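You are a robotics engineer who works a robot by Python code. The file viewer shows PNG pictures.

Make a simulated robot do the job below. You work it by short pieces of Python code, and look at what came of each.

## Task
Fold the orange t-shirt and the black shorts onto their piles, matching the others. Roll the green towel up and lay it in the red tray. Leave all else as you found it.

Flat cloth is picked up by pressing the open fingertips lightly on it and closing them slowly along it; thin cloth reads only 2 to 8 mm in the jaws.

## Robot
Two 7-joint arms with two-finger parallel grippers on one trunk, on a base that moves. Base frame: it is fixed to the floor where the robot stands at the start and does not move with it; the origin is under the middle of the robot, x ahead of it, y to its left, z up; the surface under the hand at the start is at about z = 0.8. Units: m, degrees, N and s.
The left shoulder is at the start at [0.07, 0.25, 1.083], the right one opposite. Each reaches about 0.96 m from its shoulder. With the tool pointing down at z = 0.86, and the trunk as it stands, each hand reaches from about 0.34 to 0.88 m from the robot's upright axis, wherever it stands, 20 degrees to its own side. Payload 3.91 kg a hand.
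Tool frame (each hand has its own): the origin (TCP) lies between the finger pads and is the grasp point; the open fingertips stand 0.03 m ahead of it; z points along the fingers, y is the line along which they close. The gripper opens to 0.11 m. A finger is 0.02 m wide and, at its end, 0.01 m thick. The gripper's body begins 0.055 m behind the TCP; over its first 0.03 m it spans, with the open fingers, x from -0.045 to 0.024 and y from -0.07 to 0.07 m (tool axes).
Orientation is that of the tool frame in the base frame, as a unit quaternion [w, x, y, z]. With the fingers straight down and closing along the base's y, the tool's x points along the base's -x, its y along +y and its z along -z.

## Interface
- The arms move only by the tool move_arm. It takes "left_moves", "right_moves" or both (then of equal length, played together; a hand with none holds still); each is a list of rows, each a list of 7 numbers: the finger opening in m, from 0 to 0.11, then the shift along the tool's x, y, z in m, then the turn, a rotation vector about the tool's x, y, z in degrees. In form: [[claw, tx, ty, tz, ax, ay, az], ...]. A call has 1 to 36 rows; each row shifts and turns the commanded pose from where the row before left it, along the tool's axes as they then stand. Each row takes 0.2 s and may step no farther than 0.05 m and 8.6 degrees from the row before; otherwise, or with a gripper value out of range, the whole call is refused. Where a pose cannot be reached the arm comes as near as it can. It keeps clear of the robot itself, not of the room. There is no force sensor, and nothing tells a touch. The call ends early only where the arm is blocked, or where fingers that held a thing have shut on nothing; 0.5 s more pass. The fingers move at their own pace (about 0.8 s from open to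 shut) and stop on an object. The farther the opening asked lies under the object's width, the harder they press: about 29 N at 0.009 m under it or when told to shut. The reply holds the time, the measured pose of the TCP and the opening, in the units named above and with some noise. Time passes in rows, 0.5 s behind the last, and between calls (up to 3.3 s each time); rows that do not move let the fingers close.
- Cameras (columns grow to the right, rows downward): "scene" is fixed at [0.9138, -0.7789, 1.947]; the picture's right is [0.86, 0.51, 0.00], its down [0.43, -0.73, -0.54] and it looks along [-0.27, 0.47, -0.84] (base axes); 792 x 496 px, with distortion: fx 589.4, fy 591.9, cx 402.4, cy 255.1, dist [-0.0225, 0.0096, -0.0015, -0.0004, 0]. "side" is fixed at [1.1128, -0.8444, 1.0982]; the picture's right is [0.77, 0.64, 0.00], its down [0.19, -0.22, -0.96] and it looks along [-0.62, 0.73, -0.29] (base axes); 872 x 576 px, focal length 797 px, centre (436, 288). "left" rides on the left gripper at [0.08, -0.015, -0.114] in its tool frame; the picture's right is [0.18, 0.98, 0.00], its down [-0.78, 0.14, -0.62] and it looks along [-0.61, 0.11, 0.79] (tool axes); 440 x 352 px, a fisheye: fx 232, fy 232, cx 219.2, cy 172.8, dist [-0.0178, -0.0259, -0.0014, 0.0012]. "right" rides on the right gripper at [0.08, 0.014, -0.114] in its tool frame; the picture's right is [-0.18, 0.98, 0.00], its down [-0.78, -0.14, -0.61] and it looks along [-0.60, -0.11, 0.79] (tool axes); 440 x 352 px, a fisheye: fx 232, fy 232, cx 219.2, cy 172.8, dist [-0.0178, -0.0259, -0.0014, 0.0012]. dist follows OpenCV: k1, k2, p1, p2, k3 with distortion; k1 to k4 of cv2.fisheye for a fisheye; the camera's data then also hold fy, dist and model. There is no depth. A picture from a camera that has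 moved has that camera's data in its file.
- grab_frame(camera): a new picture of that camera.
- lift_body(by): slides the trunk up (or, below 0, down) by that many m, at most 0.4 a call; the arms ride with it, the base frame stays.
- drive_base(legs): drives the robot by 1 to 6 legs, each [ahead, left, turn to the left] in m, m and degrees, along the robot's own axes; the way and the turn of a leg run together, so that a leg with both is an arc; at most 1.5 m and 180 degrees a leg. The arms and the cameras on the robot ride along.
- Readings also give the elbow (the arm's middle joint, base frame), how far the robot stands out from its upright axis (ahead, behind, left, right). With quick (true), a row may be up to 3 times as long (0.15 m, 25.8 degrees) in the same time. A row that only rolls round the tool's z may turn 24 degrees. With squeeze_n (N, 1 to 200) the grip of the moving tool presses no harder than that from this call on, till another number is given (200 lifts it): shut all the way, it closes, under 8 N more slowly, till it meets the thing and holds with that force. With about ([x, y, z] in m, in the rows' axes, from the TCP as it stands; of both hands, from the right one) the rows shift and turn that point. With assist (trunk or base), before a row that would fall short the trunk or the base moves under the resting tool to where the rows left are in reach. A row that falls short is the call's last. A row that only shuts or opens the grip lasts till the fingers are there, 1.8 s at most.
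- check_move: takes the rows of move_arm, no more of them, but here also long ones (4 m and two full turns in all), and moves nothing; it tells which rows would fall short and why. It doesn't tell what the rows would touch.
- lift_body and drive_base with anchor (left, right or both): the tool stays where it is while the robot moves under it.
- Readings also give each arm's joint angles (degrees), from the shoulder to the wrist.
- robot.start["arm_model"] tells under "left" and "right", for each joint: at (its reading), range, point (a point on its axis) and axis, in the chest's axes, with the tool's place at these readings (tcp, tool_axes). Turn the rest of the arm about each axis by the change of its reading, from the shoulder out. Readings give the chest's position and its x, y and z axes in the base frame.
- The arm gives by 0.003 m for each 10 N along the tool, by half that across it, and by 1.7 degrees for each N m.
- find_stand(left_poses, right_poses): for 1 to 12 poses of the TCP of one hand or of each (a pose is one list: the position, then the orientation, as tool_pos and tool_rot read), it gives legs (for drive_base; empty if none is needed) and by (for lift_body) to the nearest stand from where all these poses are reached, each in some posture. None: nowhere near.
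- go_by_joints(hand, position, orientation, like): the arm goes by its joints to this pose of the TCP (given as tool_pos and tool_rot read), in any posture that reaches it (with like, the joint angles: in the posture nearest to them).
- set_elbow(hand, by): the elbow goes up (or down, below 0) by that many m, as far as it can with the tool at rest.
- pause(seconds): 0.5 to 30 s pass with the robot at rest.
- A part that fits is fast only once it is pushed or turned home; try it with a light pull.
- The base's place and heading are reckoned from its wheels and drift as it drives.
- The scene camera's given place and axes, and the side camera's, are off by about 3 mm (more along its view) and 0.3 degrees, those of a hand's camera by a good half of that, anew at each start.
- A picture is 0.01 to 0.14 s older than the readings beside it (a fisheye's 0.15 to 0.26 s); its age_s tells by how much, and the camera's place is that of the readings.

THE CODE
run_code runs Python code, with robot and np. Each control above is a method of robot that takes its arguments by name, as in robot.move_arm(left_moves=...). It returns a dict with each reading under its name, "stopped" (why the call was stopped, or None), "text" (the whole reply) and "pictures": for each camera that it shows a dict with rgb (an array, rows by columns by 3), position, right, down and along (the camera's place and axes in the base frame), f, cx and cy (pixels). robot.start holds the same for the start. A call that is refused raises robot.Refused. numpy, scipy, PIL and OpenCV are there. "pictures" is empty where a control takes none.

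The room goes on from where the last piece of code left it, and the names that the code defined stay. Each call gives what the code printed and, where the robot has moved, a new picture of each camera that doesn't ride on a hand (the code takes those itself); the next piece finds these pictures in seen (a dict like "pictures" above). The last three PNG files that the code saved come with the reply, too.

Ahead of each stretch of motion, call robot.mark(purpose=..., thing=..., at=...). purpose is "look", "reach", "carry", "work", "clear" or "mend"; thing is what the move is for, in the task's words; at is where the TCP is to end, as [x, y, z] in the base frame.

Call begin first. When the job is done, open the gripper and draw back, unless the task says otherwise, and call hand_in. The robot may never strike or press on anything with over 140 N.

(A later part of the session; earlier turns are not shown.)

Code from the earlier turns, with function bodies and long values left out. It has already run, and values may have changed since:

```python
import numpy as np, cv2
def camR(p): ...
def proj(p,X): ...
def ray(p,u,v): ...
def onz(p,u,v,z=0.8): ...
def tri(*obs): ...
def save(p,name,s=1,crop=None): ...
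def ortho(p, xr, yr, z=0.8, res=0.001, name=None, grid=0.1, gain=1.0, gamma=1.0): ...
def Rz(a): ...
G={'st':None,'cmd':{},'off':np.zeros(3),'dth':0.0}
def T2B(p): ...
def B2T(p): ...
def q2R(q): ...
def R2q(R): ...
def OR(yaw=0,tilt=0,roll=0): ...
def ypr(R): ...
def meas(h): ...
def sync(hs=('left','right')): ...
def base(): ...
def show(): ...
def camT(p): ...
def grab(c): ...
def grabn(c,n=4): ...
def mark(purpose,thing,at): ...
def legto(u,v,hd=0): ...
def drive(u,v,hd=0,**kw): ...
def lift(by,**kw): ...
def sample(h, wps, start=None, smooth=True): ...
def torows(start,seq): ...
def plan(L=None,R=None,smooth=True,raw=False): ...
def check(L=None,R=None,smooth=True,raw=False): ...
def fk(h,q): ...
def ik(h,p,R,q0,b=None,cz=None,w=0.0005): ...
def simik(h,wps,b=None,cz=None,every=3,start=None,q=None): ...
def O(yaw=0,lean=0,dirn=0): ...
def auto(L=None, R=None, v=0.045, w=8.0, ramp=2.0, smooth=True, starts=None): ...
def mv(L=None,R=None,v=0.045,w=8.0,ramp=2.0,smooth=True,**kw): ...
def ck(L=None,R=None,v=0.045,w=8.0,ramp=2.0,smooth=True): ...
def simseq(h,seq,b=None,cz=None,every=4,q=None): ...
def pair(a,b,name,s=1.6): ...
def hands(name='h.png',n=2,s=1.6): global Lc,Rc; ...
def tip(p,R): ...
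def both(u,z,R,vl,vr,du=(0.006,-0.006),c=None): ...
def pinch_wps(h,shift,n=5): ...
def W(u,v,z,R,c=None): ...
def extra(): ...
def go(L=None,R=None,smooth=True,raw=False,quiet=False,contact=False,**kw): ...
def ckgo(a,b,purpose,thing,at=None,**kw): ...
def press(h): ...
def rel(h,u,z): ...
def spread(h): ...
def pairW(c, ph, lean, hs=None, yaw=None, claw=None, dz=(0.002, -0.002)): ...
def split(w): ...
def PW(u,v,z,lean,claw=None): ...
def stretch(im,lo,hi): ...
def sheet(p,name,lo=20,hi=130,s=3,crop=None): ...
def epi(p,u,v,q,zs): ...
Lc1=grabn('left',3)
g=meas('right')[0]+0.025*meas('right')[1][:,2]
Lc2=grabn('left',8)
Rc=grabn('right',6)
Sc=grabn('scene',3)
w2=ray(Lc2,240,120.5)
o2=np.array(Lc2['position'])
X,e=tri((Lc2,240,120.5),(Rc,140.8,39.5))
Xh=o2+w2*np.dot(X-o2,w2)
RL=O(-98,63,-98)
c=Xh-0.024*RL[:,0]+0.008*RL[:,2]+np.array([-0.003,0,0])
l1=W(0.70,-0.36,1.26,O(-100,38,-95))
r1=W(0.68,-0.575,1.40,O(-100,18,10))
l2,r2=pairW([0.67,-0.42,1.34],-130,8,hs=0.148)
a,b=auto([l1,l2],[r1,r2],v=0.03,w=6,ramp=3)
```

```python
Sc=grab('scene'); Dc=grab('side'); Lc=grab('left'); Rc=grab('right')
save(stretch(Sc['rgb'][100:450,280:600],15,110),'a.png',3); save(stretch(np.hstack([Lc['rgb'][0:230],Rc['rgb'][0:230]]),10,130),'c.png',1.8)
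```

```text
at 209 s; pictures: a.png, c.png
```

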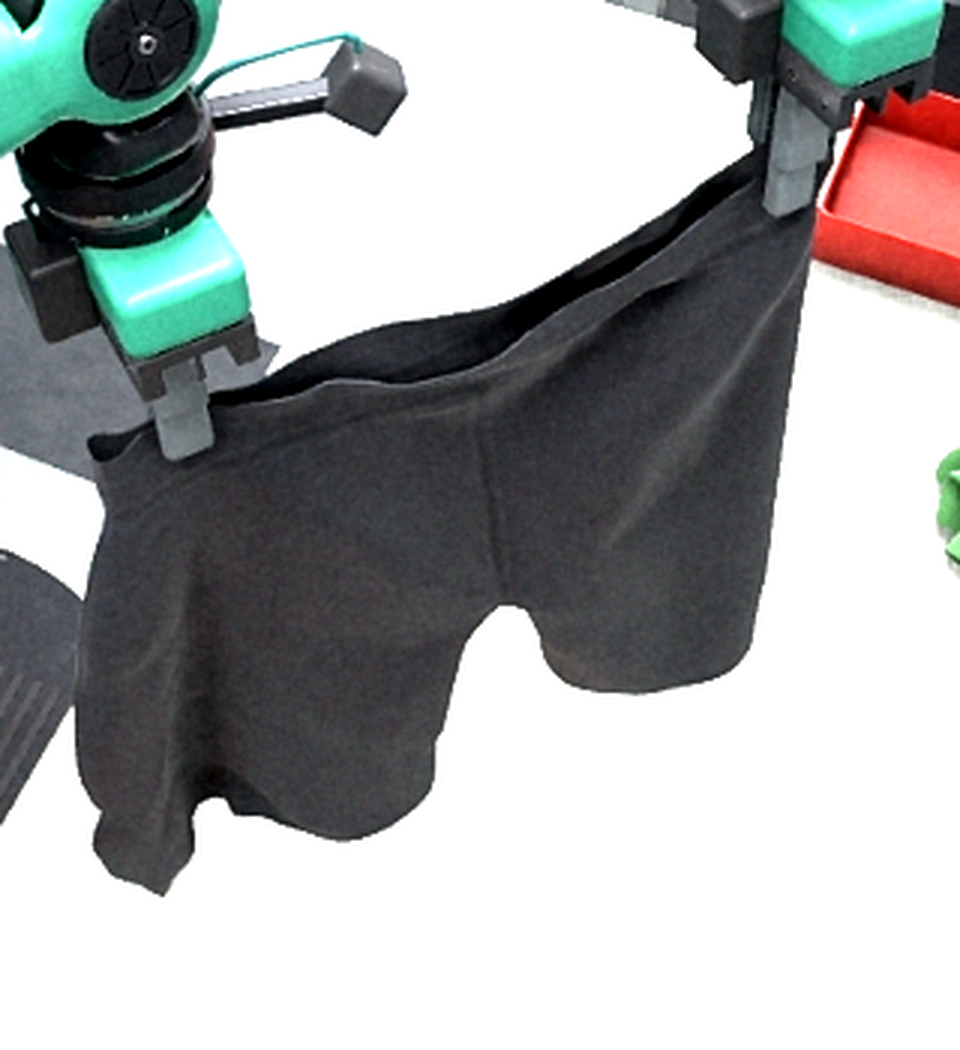

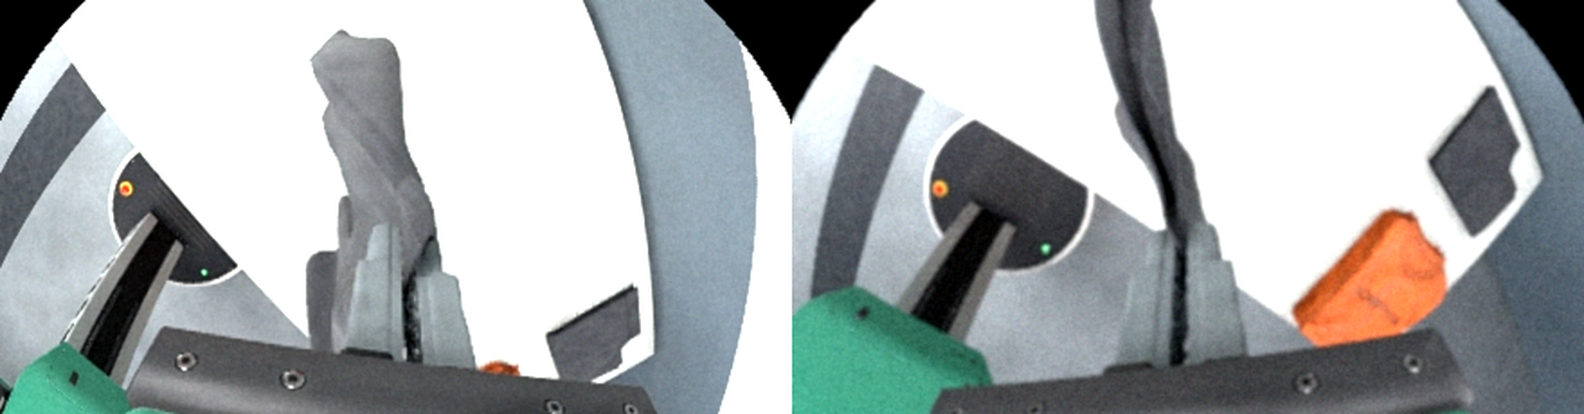

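```python
Sf=grabn('scene',10)
def simW(w,bb,cz,qs,tag=''):
    out=[]
    for i,h in enumerate(('left','right')):
        q=qs[i]
        for x in w:
            q,e,an,el=ik(h,x[i][0],x[i][1],q,b=np.array(bb),cz=cz); print(tag,h,x[i][0].round(2),q.round(0),round(e,4),el.round(2))
        out.append(q)
    return out
qs=[np.array(G['st'][h+'_joint angles']) for h in ('left','right')]
HSs=0.152
w1=[pairW([0.70,-0.24,1.33],-150,5,hs=HSs),pairW([0.742,-0.19,1.30],-180,0,hs=HSs),pairW([0.742,-0.25,1.22],-180,-8,hs=HSs),pairW([0.742,-0.33,1.12],-180,-15,hs=HSs)]
q2=simW(w1,[0.2,-0.28,0],1.233,qs)
w2=[pairW([0.742,-0.56,1.10],-180,-15,hs=HSs),pairW([0.742,-0.63,0.96],-180,-25,hs=HSs),pairW([0.742,-0.70,0.825],-180,-35,hs=HSs)]
for bv in (-0.55,-0.62,-0.7): simW(w2,[0.2,bv,0],1.233,q2,str(bv))
```

```text
left [ 0.83 -0.16  1.36] [ 116.   24.  -84.   72.  109. -108.  -96.] 0.0 [0.6  0.11 1.4 ]
 left [ 0.89 -0.19  1.33] [ 113.   12.  -86.   53.  104. -110. -136.] 0.0 [0.63 0.04 1.39]
 left [ 0.89 -0.25  1.25] [ 109.    5.  -91.   54.  100. -107. -131.] 0.0 [ 0.65 -0.01  1.36]
 left [ 0.89 -0.34  1.15] [ 102.   -8.  -97.   45.   95. -104. -129.] 0.0 [ 0.65 -0.1   1.31]
 right [ 0.57 -0.31  1.36] [ 155.   20. -111.  108.  -34.   86.   42.] 0.0 [ 0.43 -0.65  1.58]
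 right [ 0.59 -0.19  1.33] [ 154.    2. -115.   96.  -25.   76.   69.] 0.0 [ 0.45 -0.53  1.59]
 right [ 0.59 -0.25  1.25] [ 152.   13. -121.  114.  -30.   58.   69.] 0.0 [ 0.46 -0.6   1.58]
 right [ 0.59 -0.34  1.15] [ 148.   23. -134.  130.  -43.   39.   67.] 0.0 [ 0.48 -0.67  1.54]
-0.55 left [ 0.89 -0.57  1.13] [ 101.   -1.  -97.   54.   95. -103. -127.] 0.0 [ 0.66 -0.33  1.31]
-0.55 left [ 0.89 -0.64  0.99] [  87.  -21. -102.   28.   82. -101. -132.] 0.0003 [ 0.63 -0.46  1.21]
-0.55 left [ 0.89 -0.72  0.85] [  70.  -21.  -90.   33.   54.  -94. -125.] 0.053 [ 0.61 -0.46  1.11]
-0.55 right [ 0.59 -0.57  1.13] [ 145.   15. -132.  128.  -43.   34.   71.] 0.0 [ 0.5  -0.89  1.55]
-0.55 right [ 0.59 -0.64  0.99] [ 125.   29. -145.  134.  -91.   19.   91.] 0.0001 [ 0.57 -0.98  1.42]
-0.55 right [ 0.59 -0.72  0.85] [  98.   48. -145.  124. -102.   13.   70.] 0.0 [ 0.54 -1.09  1.26]
-0.62 left [ 0.89 -0.57  1.13] [ 101.    9.  -98.   63.   94. -102. -127.] 0.0 [ 0.66 -0.33  1.31]
-0.62 left [ 0.89 -0.64  0.99] [  90.   -8. -106.   48.   87.  -99. -126.] 0.0 [ 0.66 -0.44  1.23]
-0.62 left [ 0.89 -0.72  0.85] [  70.  -21.  -91.   27.   53.  -97. -130.] 0.0256 [ 0.61 -0.53  1.11]
-0.62 right [ 0.59 -0.57  1.13] [ 143.    6. -127.  121.  -39.   34.   74.] 0.0 [ 0.52 -0.89  1.55]
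-0.62 right [ 0.59 -0.64  0.99] [ 121.   19. -137.  130.  -96.   21.  106.] 0.0001 [ 0.6  -0.99  1.42]
-0.62 right [ 0.59 -0.72  0.85] [  94.   39. -138.  124. -124.   17.  100.] 0.0 [ 0.59 -1.11  1.24]
-0.7 left [ 0.89 -0.57  1.13] [ 102.   19.  -99.   71.   93. -101. -130.] 0.0 [ 0.64 -0.34  1.31]
-0.7 left [ 0.89 -0.64  0.99] [  92.    4. -106.   61.   86.  -98. -124.] 0.0 [ 0.67 -0.44  1.24]
-0.7 left [ 0.89 -0.72  0.85] [  75.  -20. -115.   23.   78.  -95. -133.] 0.0001 [ 0.62 -0.6   1.13]
-0.7 right [ 0.59 -0.57  1.13] [ 141.   -4. -123.  111.  -36.   35.   77.] 0.0 [ 0.52 -0.9   1.54]
-0.7 right [ 0.59 -0.64  0.99] [ 122.    5. -134.  124.  -94.   17.  114.] 0.0001 [ 0.61 -0.97  1.43]
-0.7 right [ 0.59 -0.72  0.85] [  90.   28. -131.  121. -132.   22.  115.] 0.0 [ 0.63 -1.12  1.22]
at 214 s; pictures: none, as the robot has not moved
```

```python
mark('carry','black shorts',[0.742,-0.19,1.34])
G['st']=robot.set_elbow(hand='right',by=-0.17); sync(); show()
w=[pairW([0.59,-0.335,1.315],-180,0,hs=HSs)]
a,b=auto(*split(w),v=0.025,w=4.5,ramp=3)
simseq('left',a,every=60); simseq('right',b,every=60)
if ckgo(a,b,'carry','black shorts'):
    drive(0.21,-0.29,0); print(extra())
```

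```text
left [ 0.7618 -0.3042  1.372 ] [-1.297e+02 -1.000e-01  8.100e+00] open 0.0032 | d [0. 0. 0.] | q [117.0, 15.8, -86.5, 55.1, 105.6, -105.1, -87.1] elb [ 0.47 -0.07  1.41]
right [ 0.5718 -0.5321  1.368 ] [-1.3e+02  1.0e-01  7.9e+00] open 0.0031 | d [0. 0. 0.] | q [119.4, 29.3, -78.1, 95.8, -67.9, 115.0, 22.5] elb [ 0.44 -0.84  1.41]
t 215.8 base [ 0.058 -0.415  0.6  ] chest z 1.2327 stopped None
left 14 [ 0.74 -0.34  1.35] q [ 114.   11.  -86.   53.  104. -111. -135.] err 0.000 0.0 elb [ 0.48 -0.11  1.4 ]
right 14 [ 0.44 -0.34  1.34] q [130.   9. -85.  97. -49.  95.  92.] err 0.000 0.0 elb [ 0.43 -0.7   1.49]
left [ 0.7421 -0.3341  1.3463] [ 1.799e+02  2.000e-01 -1.000e-01] open 0.0032 | d [ 0.1  0.9 -0.7] | q [116.1, 11.7, -88.6, 54.7, 107.7, -109.9, -134.2] elb [ 0.48 -0.1   1.41]
right [ 0.4386 -0.3335  1.3429] [-179.9    0.     0.2] open 0.0031 | d [ 0.6  1.5 -0.1] | q [138.1, 8.8, -93.7, 97.5, -42.6, 88.6, 86.9] elb [ 0.4  -0.7   1.53]
t 219.6 base [ 0.058 -0.415  0.7  ] chest z 1.2335 stopped None
left [ 0.8961 -0.2165  1.3446] [179.2   0.3  -0. ] open 0.0032 | d [0. 0. 0.] | q [116.0, 11.7, -88.7, 54.6, 107.7, -109.9, -134.2] elb [0.64 0.02 1.41]
right [ 0.5929 -0.2118  1.3418] [179.3   0.2   0.3] open 0.0031 | d [0. 0. 0.] | q [138.0, 8.7, -93.7, 97.3, -42.6, 88.7, 86.8] elb [ 0.55 -0.58  1.53]
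t 221.7 base [ 0.209 -0.289  0.   ] chest z 1.2334 stopped None
[]
at 222 s; pictures: scene, side
```

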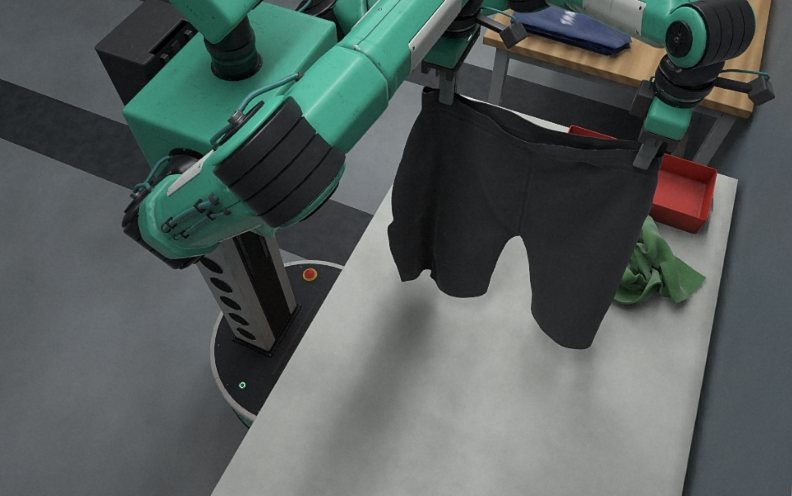

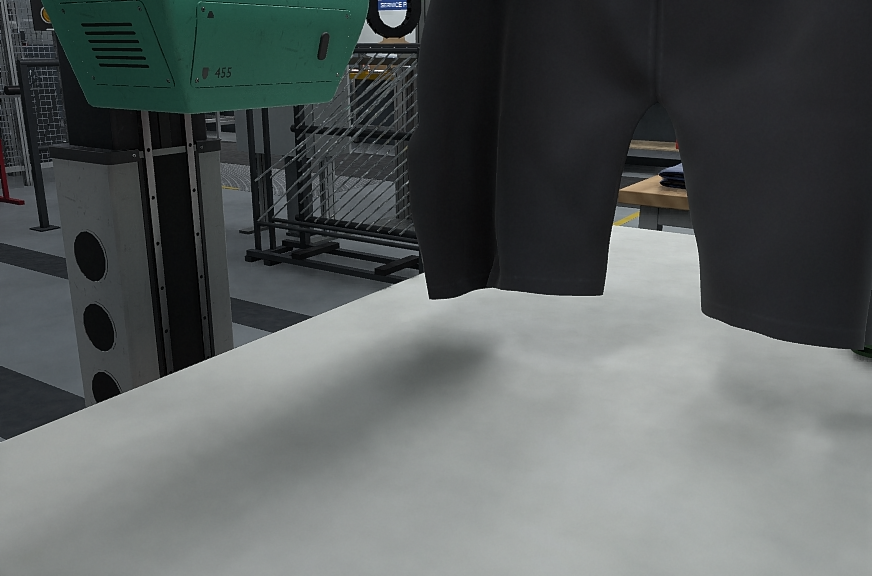

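```python
UC=0.743
w=[pairW([UC,-0.24,1.265],-180,-3,hs=HSs),pairW([UC,-0.32,1.20],-180,-8,hs=HSs),pairW([UC,-0.40,1.13],-180,-12,hs=HSs)]
a,b=auto(*split(w),v=0.032,w=4.5,ramp=2)
simseq('left',a,every=60); simseq('right',b,every=60)
ckgo(a,b,'work','black shorts')
```

```text
left 10 [ 0.9  -0.41  1.16] q [ 103.  -17.  -98.   35.  100. -103. -130.] err 0.000 0.0 elb [ 0.64 -0.17  1.32]
right 10 [ 0.59 -0.41  1.16] q [ 125.   45. -107.  133.  -65.   68.   82.] err 0.000 0.0 elb [ 0.52 -0.81  1.4 ]
left [ 0.8927 -0.4079  1.1625] [-180.    0.  -12.] open 0.0032 | d [-2.3 -1.7  1.2] | q [103.4, -14.4, -96.3, 39.1, 98.2, -103.5, -127.4] elb [ 0.65 -0.16  1.32]
right [ 0.5896 -0.4073  1.1577] [-180.    -0.3  -12.2] open 0.0031 | d [-1.4 -1.   0.4] | q [125.4, 44.4, -106.5, 134.2, -64.7, 67.7, 83.4] elb [ 0.52 -0.81  1.4 ]
t 228.8 base [ 0.209 -0.289  0.   ] chest z 1.2332 stopped None
at 229 s; pictures: scene, side
```

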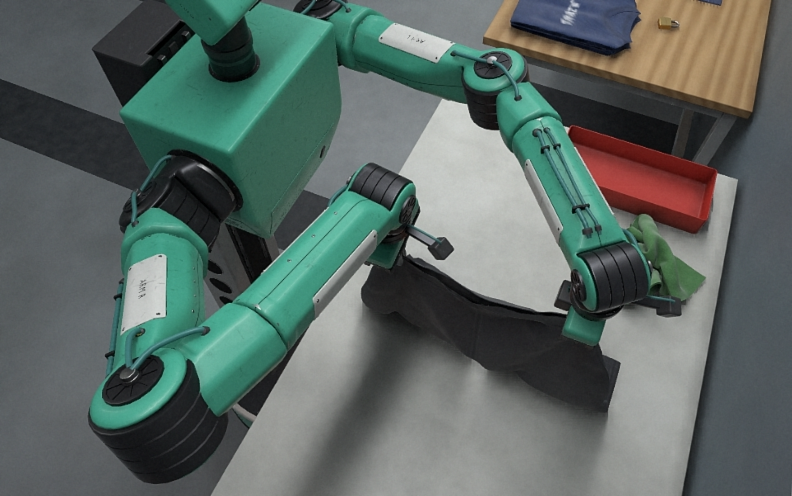

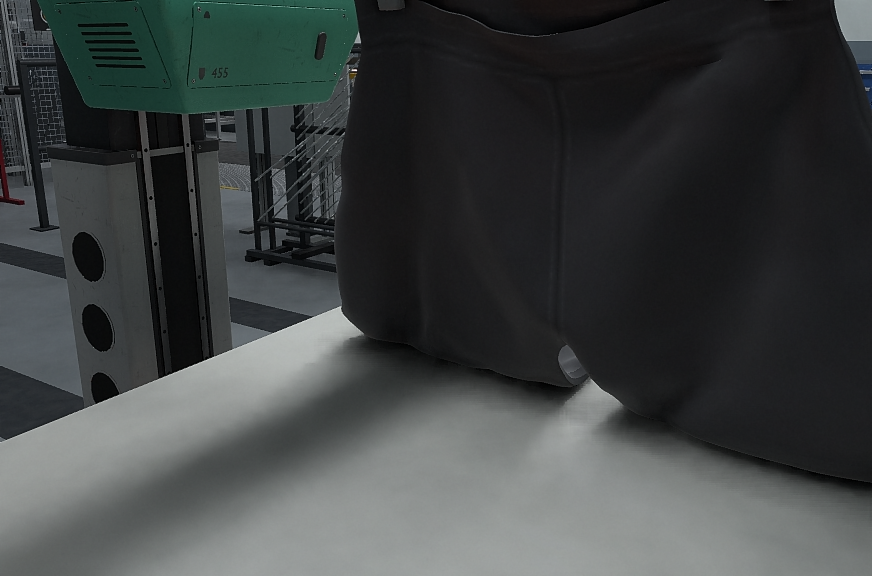

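```python
mark('work','black shorts',[0.895,-0.72,0.86])
drive(0.215,-0.635,0,anchor='both'); print(extra())
for h in ('left','right'): G['cmd'][h][2]=0.0
w=[pairW([UC,-0.52,1.04],-180,-14,hs=HSs),pairW([UC,-0.64,0.925],-180,-18,hs=HSs),pairW([UC,-0.715,0.84],-180,-20,hs=HSs)]
a,b=auto(*split(w),v=0.032,w=4.5,ramp=2)
simseq('left',a,every=6); simseq('right',b,every=6)
if ckgo(a,b,'work','black shorts'):
    hands()
    Sc=grab('scene'); save(stretch(ortho(Sc,(0.4,1.1),(-0.9,-0.1),z=0.805,res=0.001),15,150),'a.png')
```

```text
left [ 0.8933 -0.4004  1.1622] [-1.797e+02 -1.000e-01 -1.180e+01] open 0.0032 | d [0. 0. 0.] | q [107.6, 32.3, -100.5, 80.0, 96.2, -100.2, -133.9] elb [ 0.62 -0.19  1.34]
right [ 0.5903 -0.4022  1.1571] [-1.799e+02 -1.000e-01 -1.210e+01] open 0.0031 | d [0. 0. 0.] | q [121.8, -9.1, -99.3, 96.4, -61.6, 62.0, 99.2] elb [ 0.62 -0.8   1.44]
t 236.5 base [ 0.219 -0.633 -0.1  ] chest z 1.2334 stopped None
[]
left 6 [ 0.9  -0.53  1.07] q [  99.   17. -103.   75.   94.  -95. -124.] err 0.000 0.0 elb [ 0.67 -0.28  1.29]
left 12 [ 0.9  -0.66  0.94] q [  88.   -3. -107.   55.   89.  -91. -121.] err 0.000 0.0 elb [ 0.68 -0.43  1.22]
left 16 [ 0.9  -0.73  0.87] q [  79.  -19. -111.   31.   87.  -88. -127.] err 0.000 0.0 elb [ 0.65 -0.53  1.16]
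right 6 [ 0.59 -0.53  1.07] q [ 118.    5. -111.  118.  -75.   48.  105.] err 0.000 0.0 elb [ 0.64 -0.9   1.42]
right 12 [ 0.59 -0.66  0.94] q [ 108.   21. -130.  130. -106.   37.  112.] err 0.000 0.0 elb [ 0.65 -1.01  1.34]
right 16 [ 0.59 -0.73  0.87] q [ 100.   30. -138.  129. -122.   33.  109.] err 0.000 0.0 elb [ 0.63 -1.07  1.28]
left [ 0.8961 -0.7278  0.8702] [-180.     0.3  -20.1] open 0.0032 | d [ 1.1 -2.6  0. ] | q [79.5, -19.2, -110.7, 30.3, 87.2, -88.3, -127.9] elb [ 0.65 -0.53  1.16]
right [ 0.5913 -0.7271  0.8663] [-179.9   -0.2  -20.1] open 0.0031 | d [ 0.3 -1.8  0.1] | q [89.9, 38.0, -125.7, 129.4, -118.8, 43.4, 99.7] elb [ 0.61 -1.12  1.22]
t 241.6 base [ 0.219 -0.633 -0.1  ] chest z 1.2328 stopped None
at 242 s; pictures: scene, side, h.png, a.png
```

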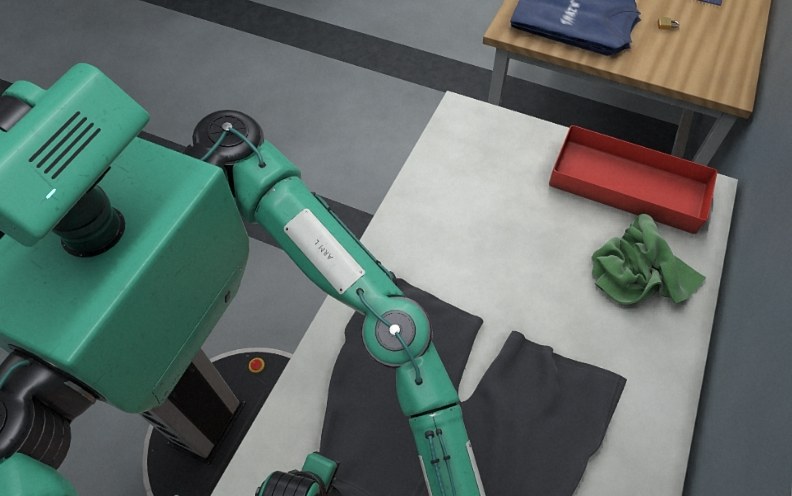

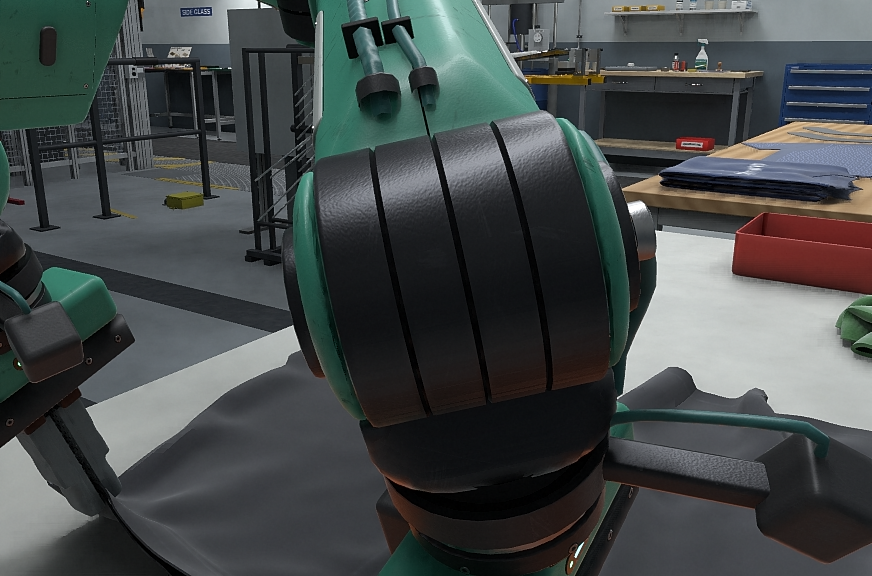

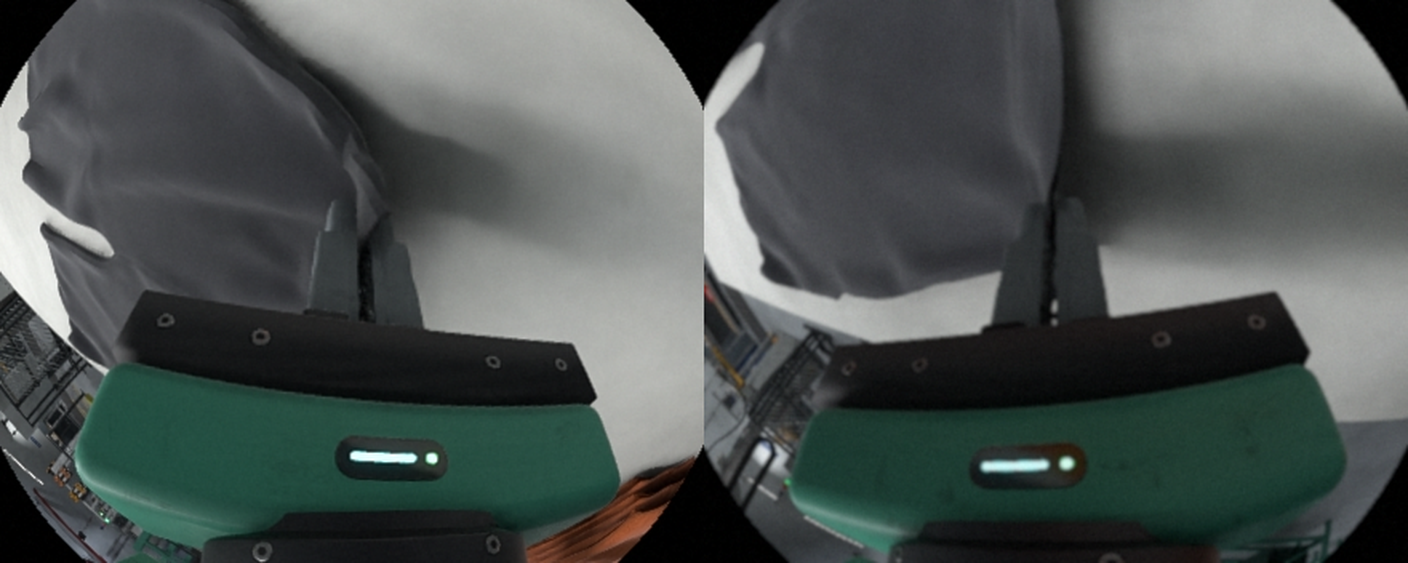

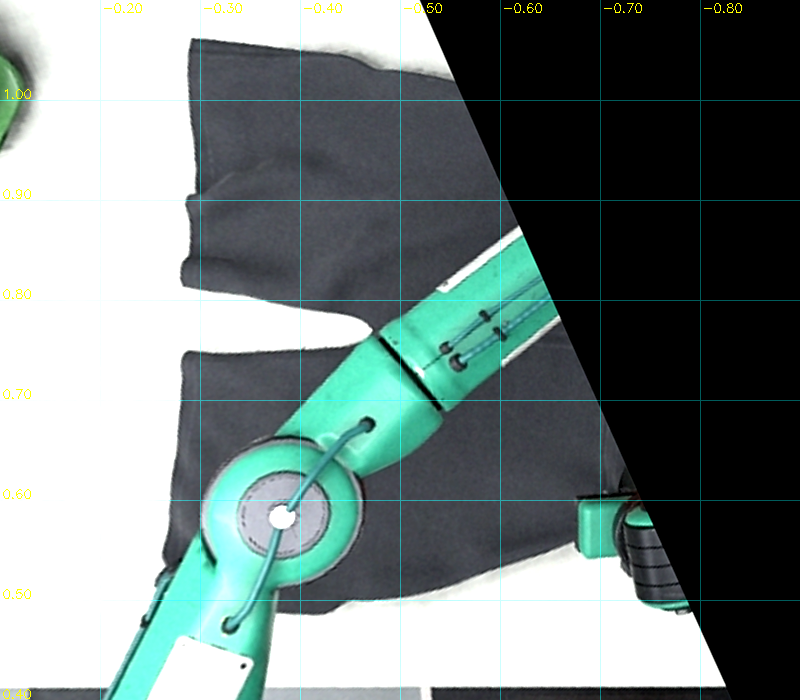

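```python
l0,r0=pairW([UC,-0.728,0.826],-180,-16,hs=HSs,claw=0.0)
l1,r1=pairW([UC,-0.733,0.826],-180,-14,hs=HSs,claw=0.026)
l2,r2=pairW([UC,-0.762,0.868],-180,-4,hs=HSs,claw=0.035)
a=sample('left',[(2,*l0),(2,*l1),(3,*l2)]); b=sample('right',[(2,*r0),(2,*r1),(3,*r2)])
a2,b2=auto([([0.86,-0.62,0.98],O(-165),0.04),([0.86,-0.30,1.02],O(-110),0.045)],[([0.64,-0.78,0.97],O(-165),0.04),([0.78,-0.76,1.02],O(-110),0.045)],starts={'left':a[-1],'right':b[-1]},ramp=1.5)
if ckgo(a+a2,b+b2,'clear','black shorts'):
    hands(n=4)
    Sc=grabn('scene',6); save(stretch(ortho(Sc,(0.4,1.1),(-0.9,-0.1),z=0.805,res=0.0008),15,130),'a.png')
    a_=ortho(Lc,(0.4,1.1),(-0.8,-0.2),z=0.81,res=0.001,grid=0.05); b_=ortho(Rc,(0.4,1.1),(-1.0,-0.5),z=0.805,res=0.001,grid=0.05)
    save(stretch(np.hstack([a_,b_]),15,150),'b.png',1.3)
```

```text
left [ 0.8603 -0.3021  1.02  ] [-109.9    0.2    0. ] open 0.044 | d [ 0.3 -2.1  0. ] | q [96.3, 50.1, -102.4, 89.4, 94.1, -82.4, -71.3] elb [ 0.56 -0.09  1.26]
right [ 0.7798 -0.762   1.0202] [-110.2   -0.2   -0. ] open 0.0444 | d [-0.2 -2.   0.2] | q [107.3, 31.9, -115.6, 104.3, -79.4, 70.7, -2.5] elb [ 0.62 -1.08  1.33]
t 247.0 base [ 0.219 -0.633 -0.1  ] chest z 1.2339 stopped None
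at 247 s; pictures: scene, side, h.png, a.png, b.png
```

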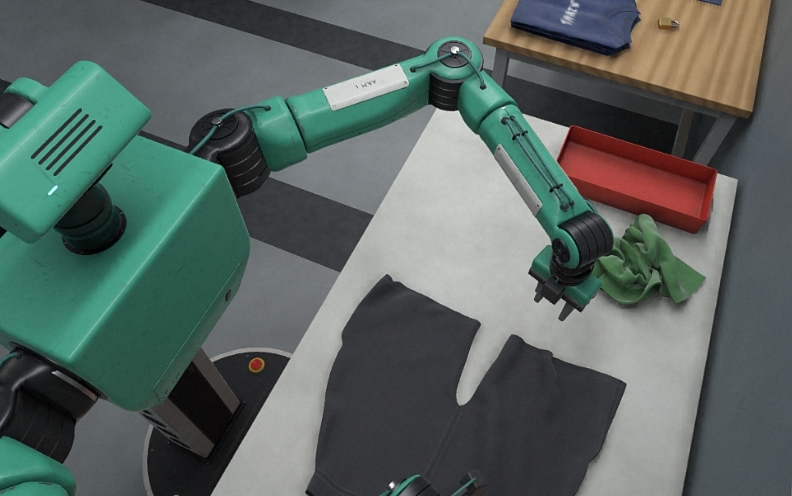

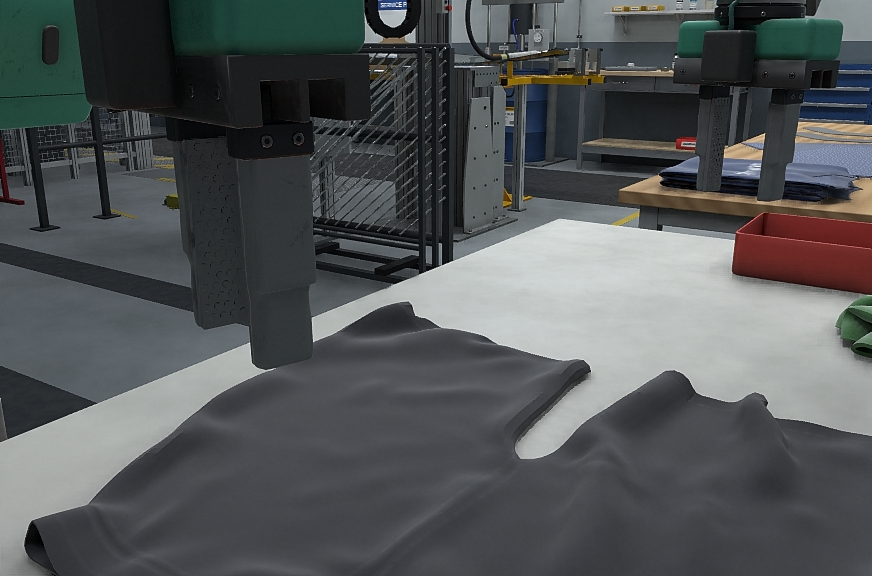

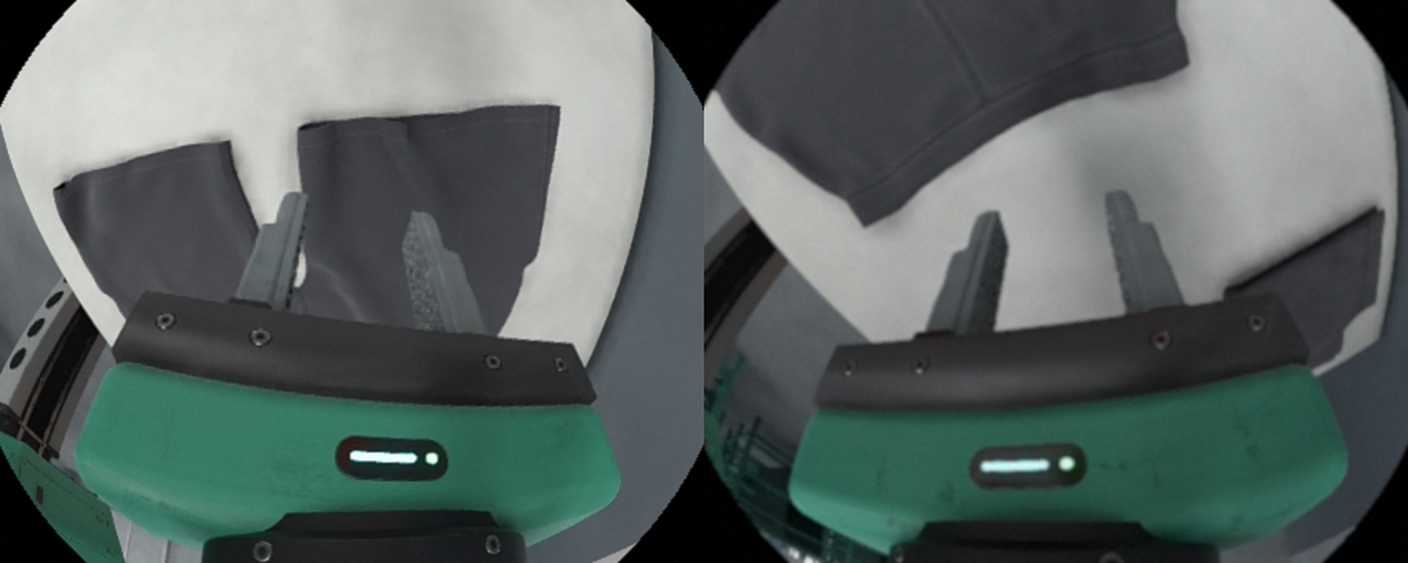

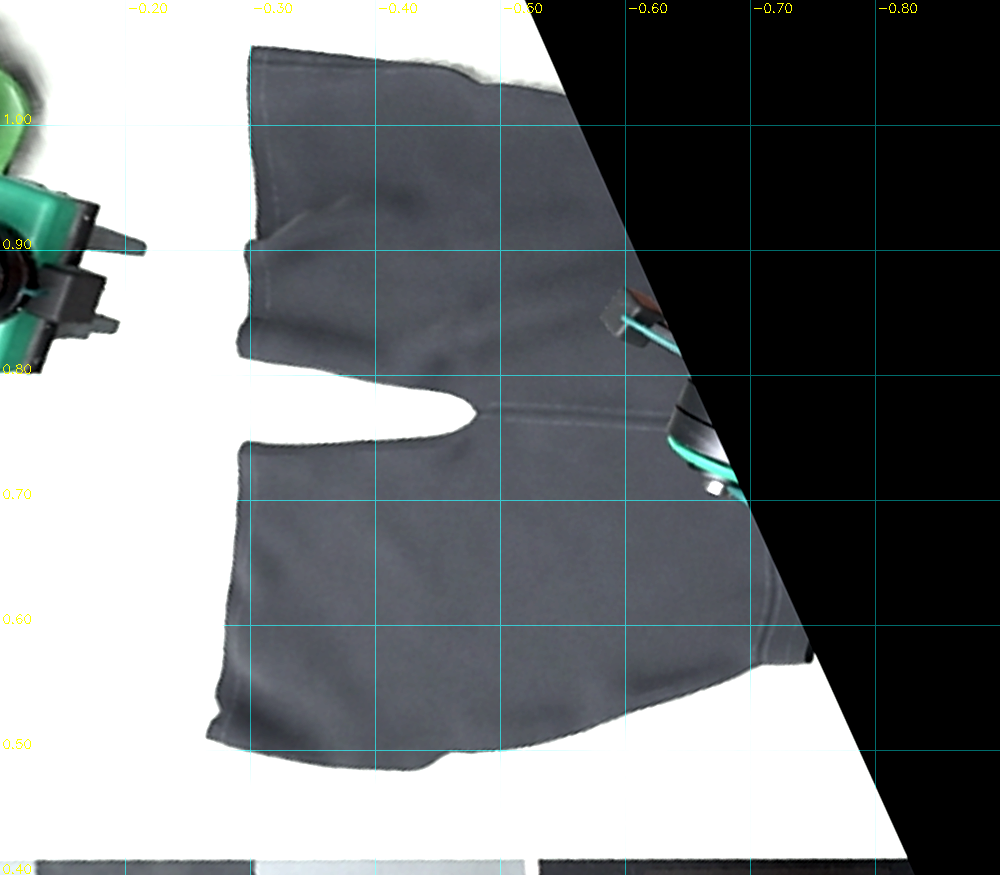

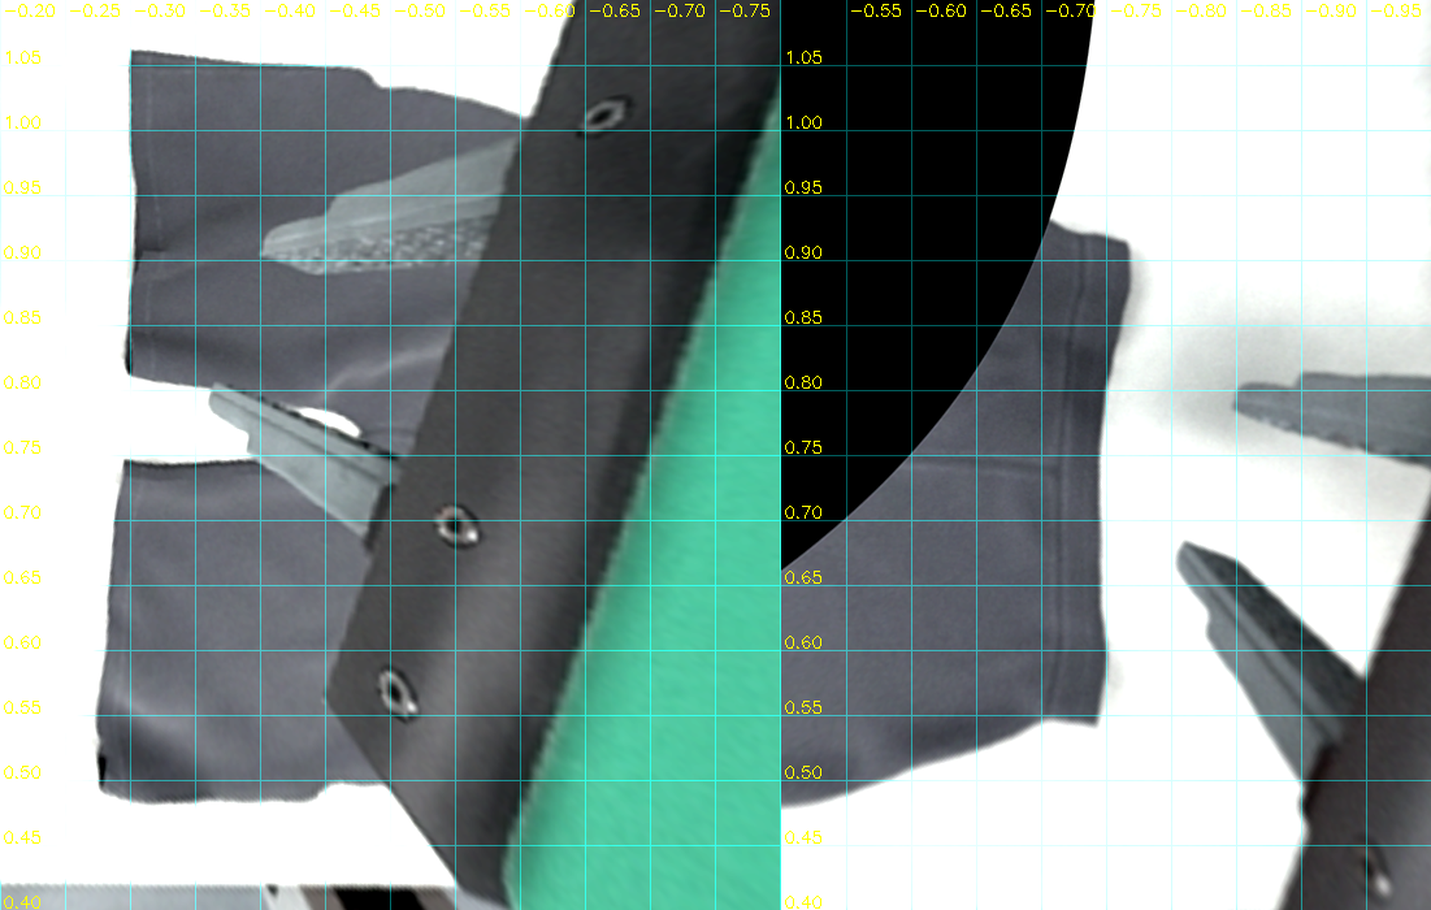

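```python
mark('reach','black shorts',[1.046,-0.324,0.835])
drive(0.27,-0.60,0); print(extra())
Rp=O(-95,3,175)
a,b=auto([([1.03,-0.318,0.93],Rp,0.04),([1.046,-0.324,0.875],Rp,0.04)],[([0.893,-0.742,0.93],Rp,0.044),([0.90,-0.745,0.875],Rp,0.044)])
simseq('left',a,every=60)
if ckgo(a,b,'reach','black shorts'):
    hands(n=3)
    a_=ortho(Lc,(0.94,1.12),(-0.42,-0.24),z=0.81,res=0.0003,grid=0.02); b_=ortho(Rc,(0.80,0.98),(-0.84,-0.66),z=0.81,res=0.0003,grid=0.02)
    save(stretch(np.hstack([a_,b_]),15,170),'b.png')
```

```text
left [ 0.9095 -0.2691  1.0207] [-109.8    0.2    0. ] open 0.044 | d [0. 0. 0.] | q [96.4, 50.2, -102.3, 89.6, 94.1, -82.4, -71.1] elb [ 0.61 -0.06  1.26]
right [ 0.8303 -0.7289  1.0208] [-110.2   -0.2   -0. ] open 0.0444 | d [0. 0. 0.] | q [107.3, 31.9, -115.6, 104.4, -79.4, 70.7, -2.4] elb [ 0.67 -1.05  1.33]
t 248.6 base [ 0.267 -0.594  0.1  ] chest z 1.234 stopped None
[]
left 7 [ 1.05 -0.32  0.88] q [  80.   20. -102.   39.   97.  -76.  -76.] err 0.000 0.0 elb [ 0.71 -0.23  1.17]
left [ 1.0473 -0.3248  0.8746] [-95.1  -0.1  -3.2] open 0.0399 | d [ 1.3 -0.8 -0.4] | q [80.5, 21.0, -101.2, 40.4, 95.9, -76.7, -75.6] elb [ 0.71 -0.23  1.17]
right [ 0.9003 -0.7452  0.8747] [-95.1  -0.1  -2.8] open 0.0444 | d [ 0.3 -0.2 -0.3] | q [91.1, 25.9, -117.8, 83.3, -82.8, 64.2, -30.0] elb [ 0.7  -1.01  1.23]
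t 250.5 base [ 0.267 -0.594  0.1  ] chest z 1.2359 stopped None
Traceback (most recent call last):
  File "code81", line 10, in <module>
    save(stretch(np.hstack([a_,b_]),15,170),'b.png')
                 ~~~~~~~~~^^^^^^^^^
ValueError: all the input array dimensions except for the concatenation axis must match exactly, but along dimension 0, the array at index 0 has size 601 and the array at index 1 has size 600
at 250 s; pictures: scene, side, h.png
```

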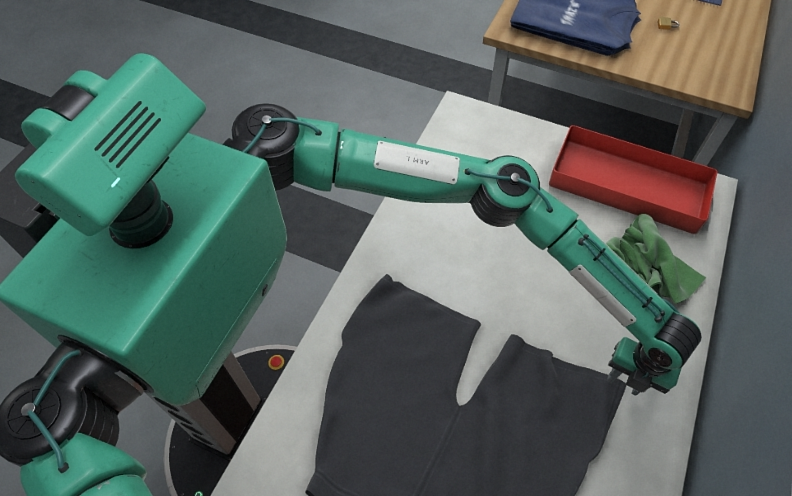

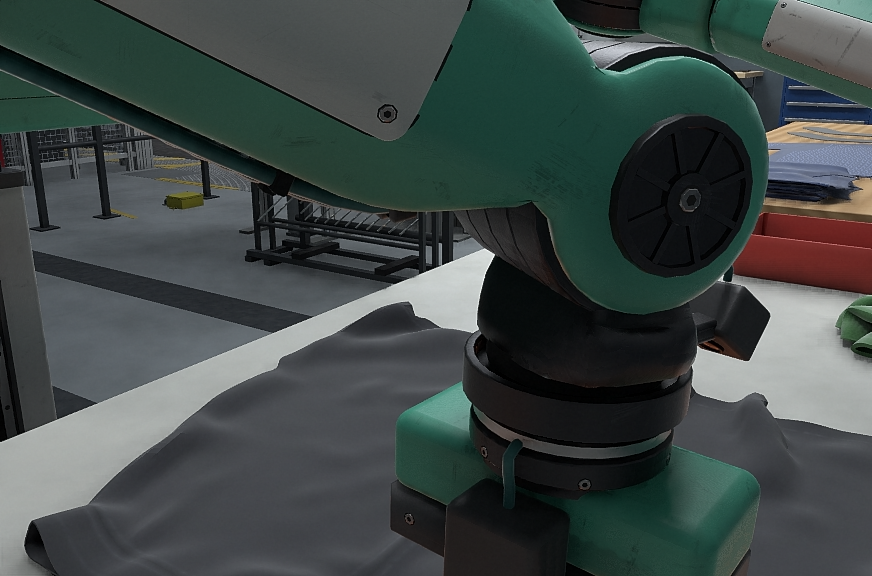

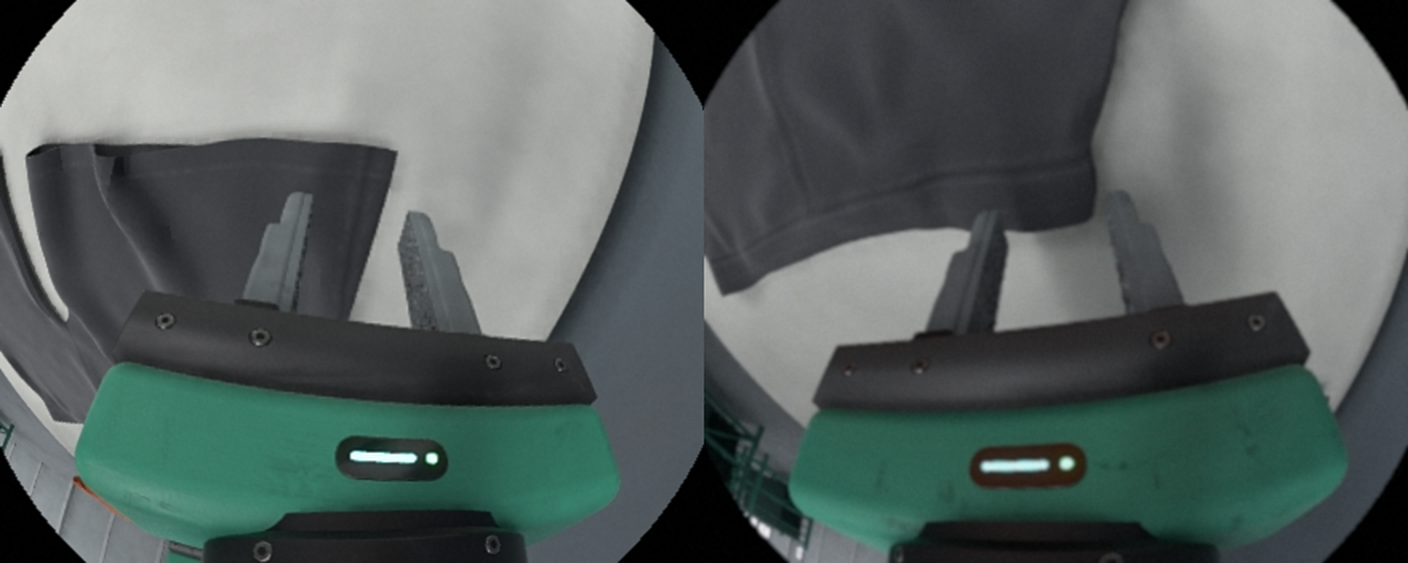

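```python
def hs_(ims):
    n=min(i.shape[0] for i in ims); return np.hstack([i[:n] for i in ims])
a_=ortho(Lc,(0.94,1.12),(-0.42,-0.24),z=0.81,res=0.0003,grid=0.02); b_=ortho(Rc,(0.80,0.98),(-0.84,-0.66),z=0.812,res=0.0003,grid=0.02)
save(stretch(hs_([a_,b_]),15,190),'b.png')
```

```text
at 250 s; pictures: b.png
```

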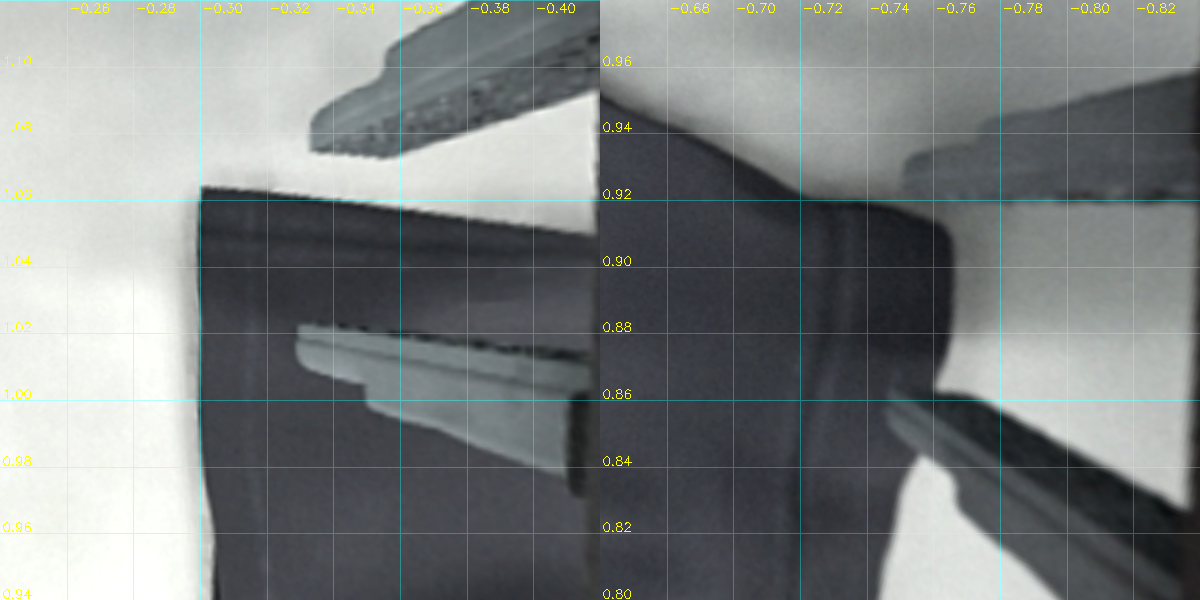

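```python
ok=go([(2,[1.047,-0.323,0.845]),(2,[1.047,-0.323,0.8325])],[(2,[0.9045,-0.74,0.842]),(2,[0.9045,-0.74,0.8275])],contact=True)
print(press('left'),press('right'))
if ok and 0.0015<press('left')<0.008 and 0.0015<press('right')<0.008:
    mark('work','black shorts',[1.0,-0.32,0.90])
    go(pinch_wps('left',[-0.017,0.0015,0.0005],6),pinch_wps('right',[-0.019,0.0017,0.0005],6),contact=True,smooth=False)
    go([(3,[1.018,-0.32,0.885],O(-95,4,-5))],[(3,[0.877,-0.737,0.87],O(-95,4,-5))])
hands()
```

```text
left [ 1.0479 -0.3239  0.8367] [-95.   -0.1  -2.8] open 0.0401 | d [ 0.9 -0.9  4.2] | q [76.7, 18.2, -100.0, 34.3, 95.0, -74.1, -78.6] elb [ 0.71 -0.24  1.14]
right [ 0.9049 -0.7409  0.8307] [-95.2  -0.1  -2.8] open 0.0442 | d [ 0.4 -0.9  3.2] | q [86.5, 23.5, -118.2, 78.2, -84.3, 61.7, -31.4] elb [ 0.71 -0.99  1.2 ]
t 251.6 base [ 0.267 -0.594  0.1  ] chest z 1.2363 stopped None
0.0041999999999999815 0.0031999999999999806
left [ 1.0315 -0.3232  0.837 ] [-95.    0.1  -2.7] open 0.0087 | d [ 1.5 -1.7  4. ] | q [78.2, 22.3, -102.7, 43.0, 95.8, -72.7, -74.1] elb [ 0.7  -0.22  1.15]
right [ 0.8874 -0.738   0.8317] [-95.2  -0.1  -2.7] open 0.0088 | d [1.9 0.3 3.7] | q [87.3, 24.6, -118.7, 82.3, -85.7, 61.2, -28.2] elb [ 0.71 -1.    1.21]
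t 253.5 base [ 0.267 -0.594  0.1  ] chest z 1.2341 stopped None
left [ 1.0188 -0.3205  0.8845] [-95.    0.1   4. ] open 0.0077 | d [ 0.8 -0.5 -0.5] | q [83.3, 31.4, -103.1, 61.3, 91.0, -68.8, -64.2] elb [ 0.68 -0.16  1.19]
right [ 0.8782 -0.7368  0.8692] [-95.1  -0.2   3.7] open 0.0087 | d [ 1.2  0.2 -0.8] | q [93.4, 26.9, -121.2, 92.1, -91.9, 58.7, -19.1] elb [ 0.7  -1.02  1.25]
t 254.8 base [ 0.267 -0.594  0.1  ] chest z 1.2333 stopped None
at 255 s; pictures: scene, side, h.png
```

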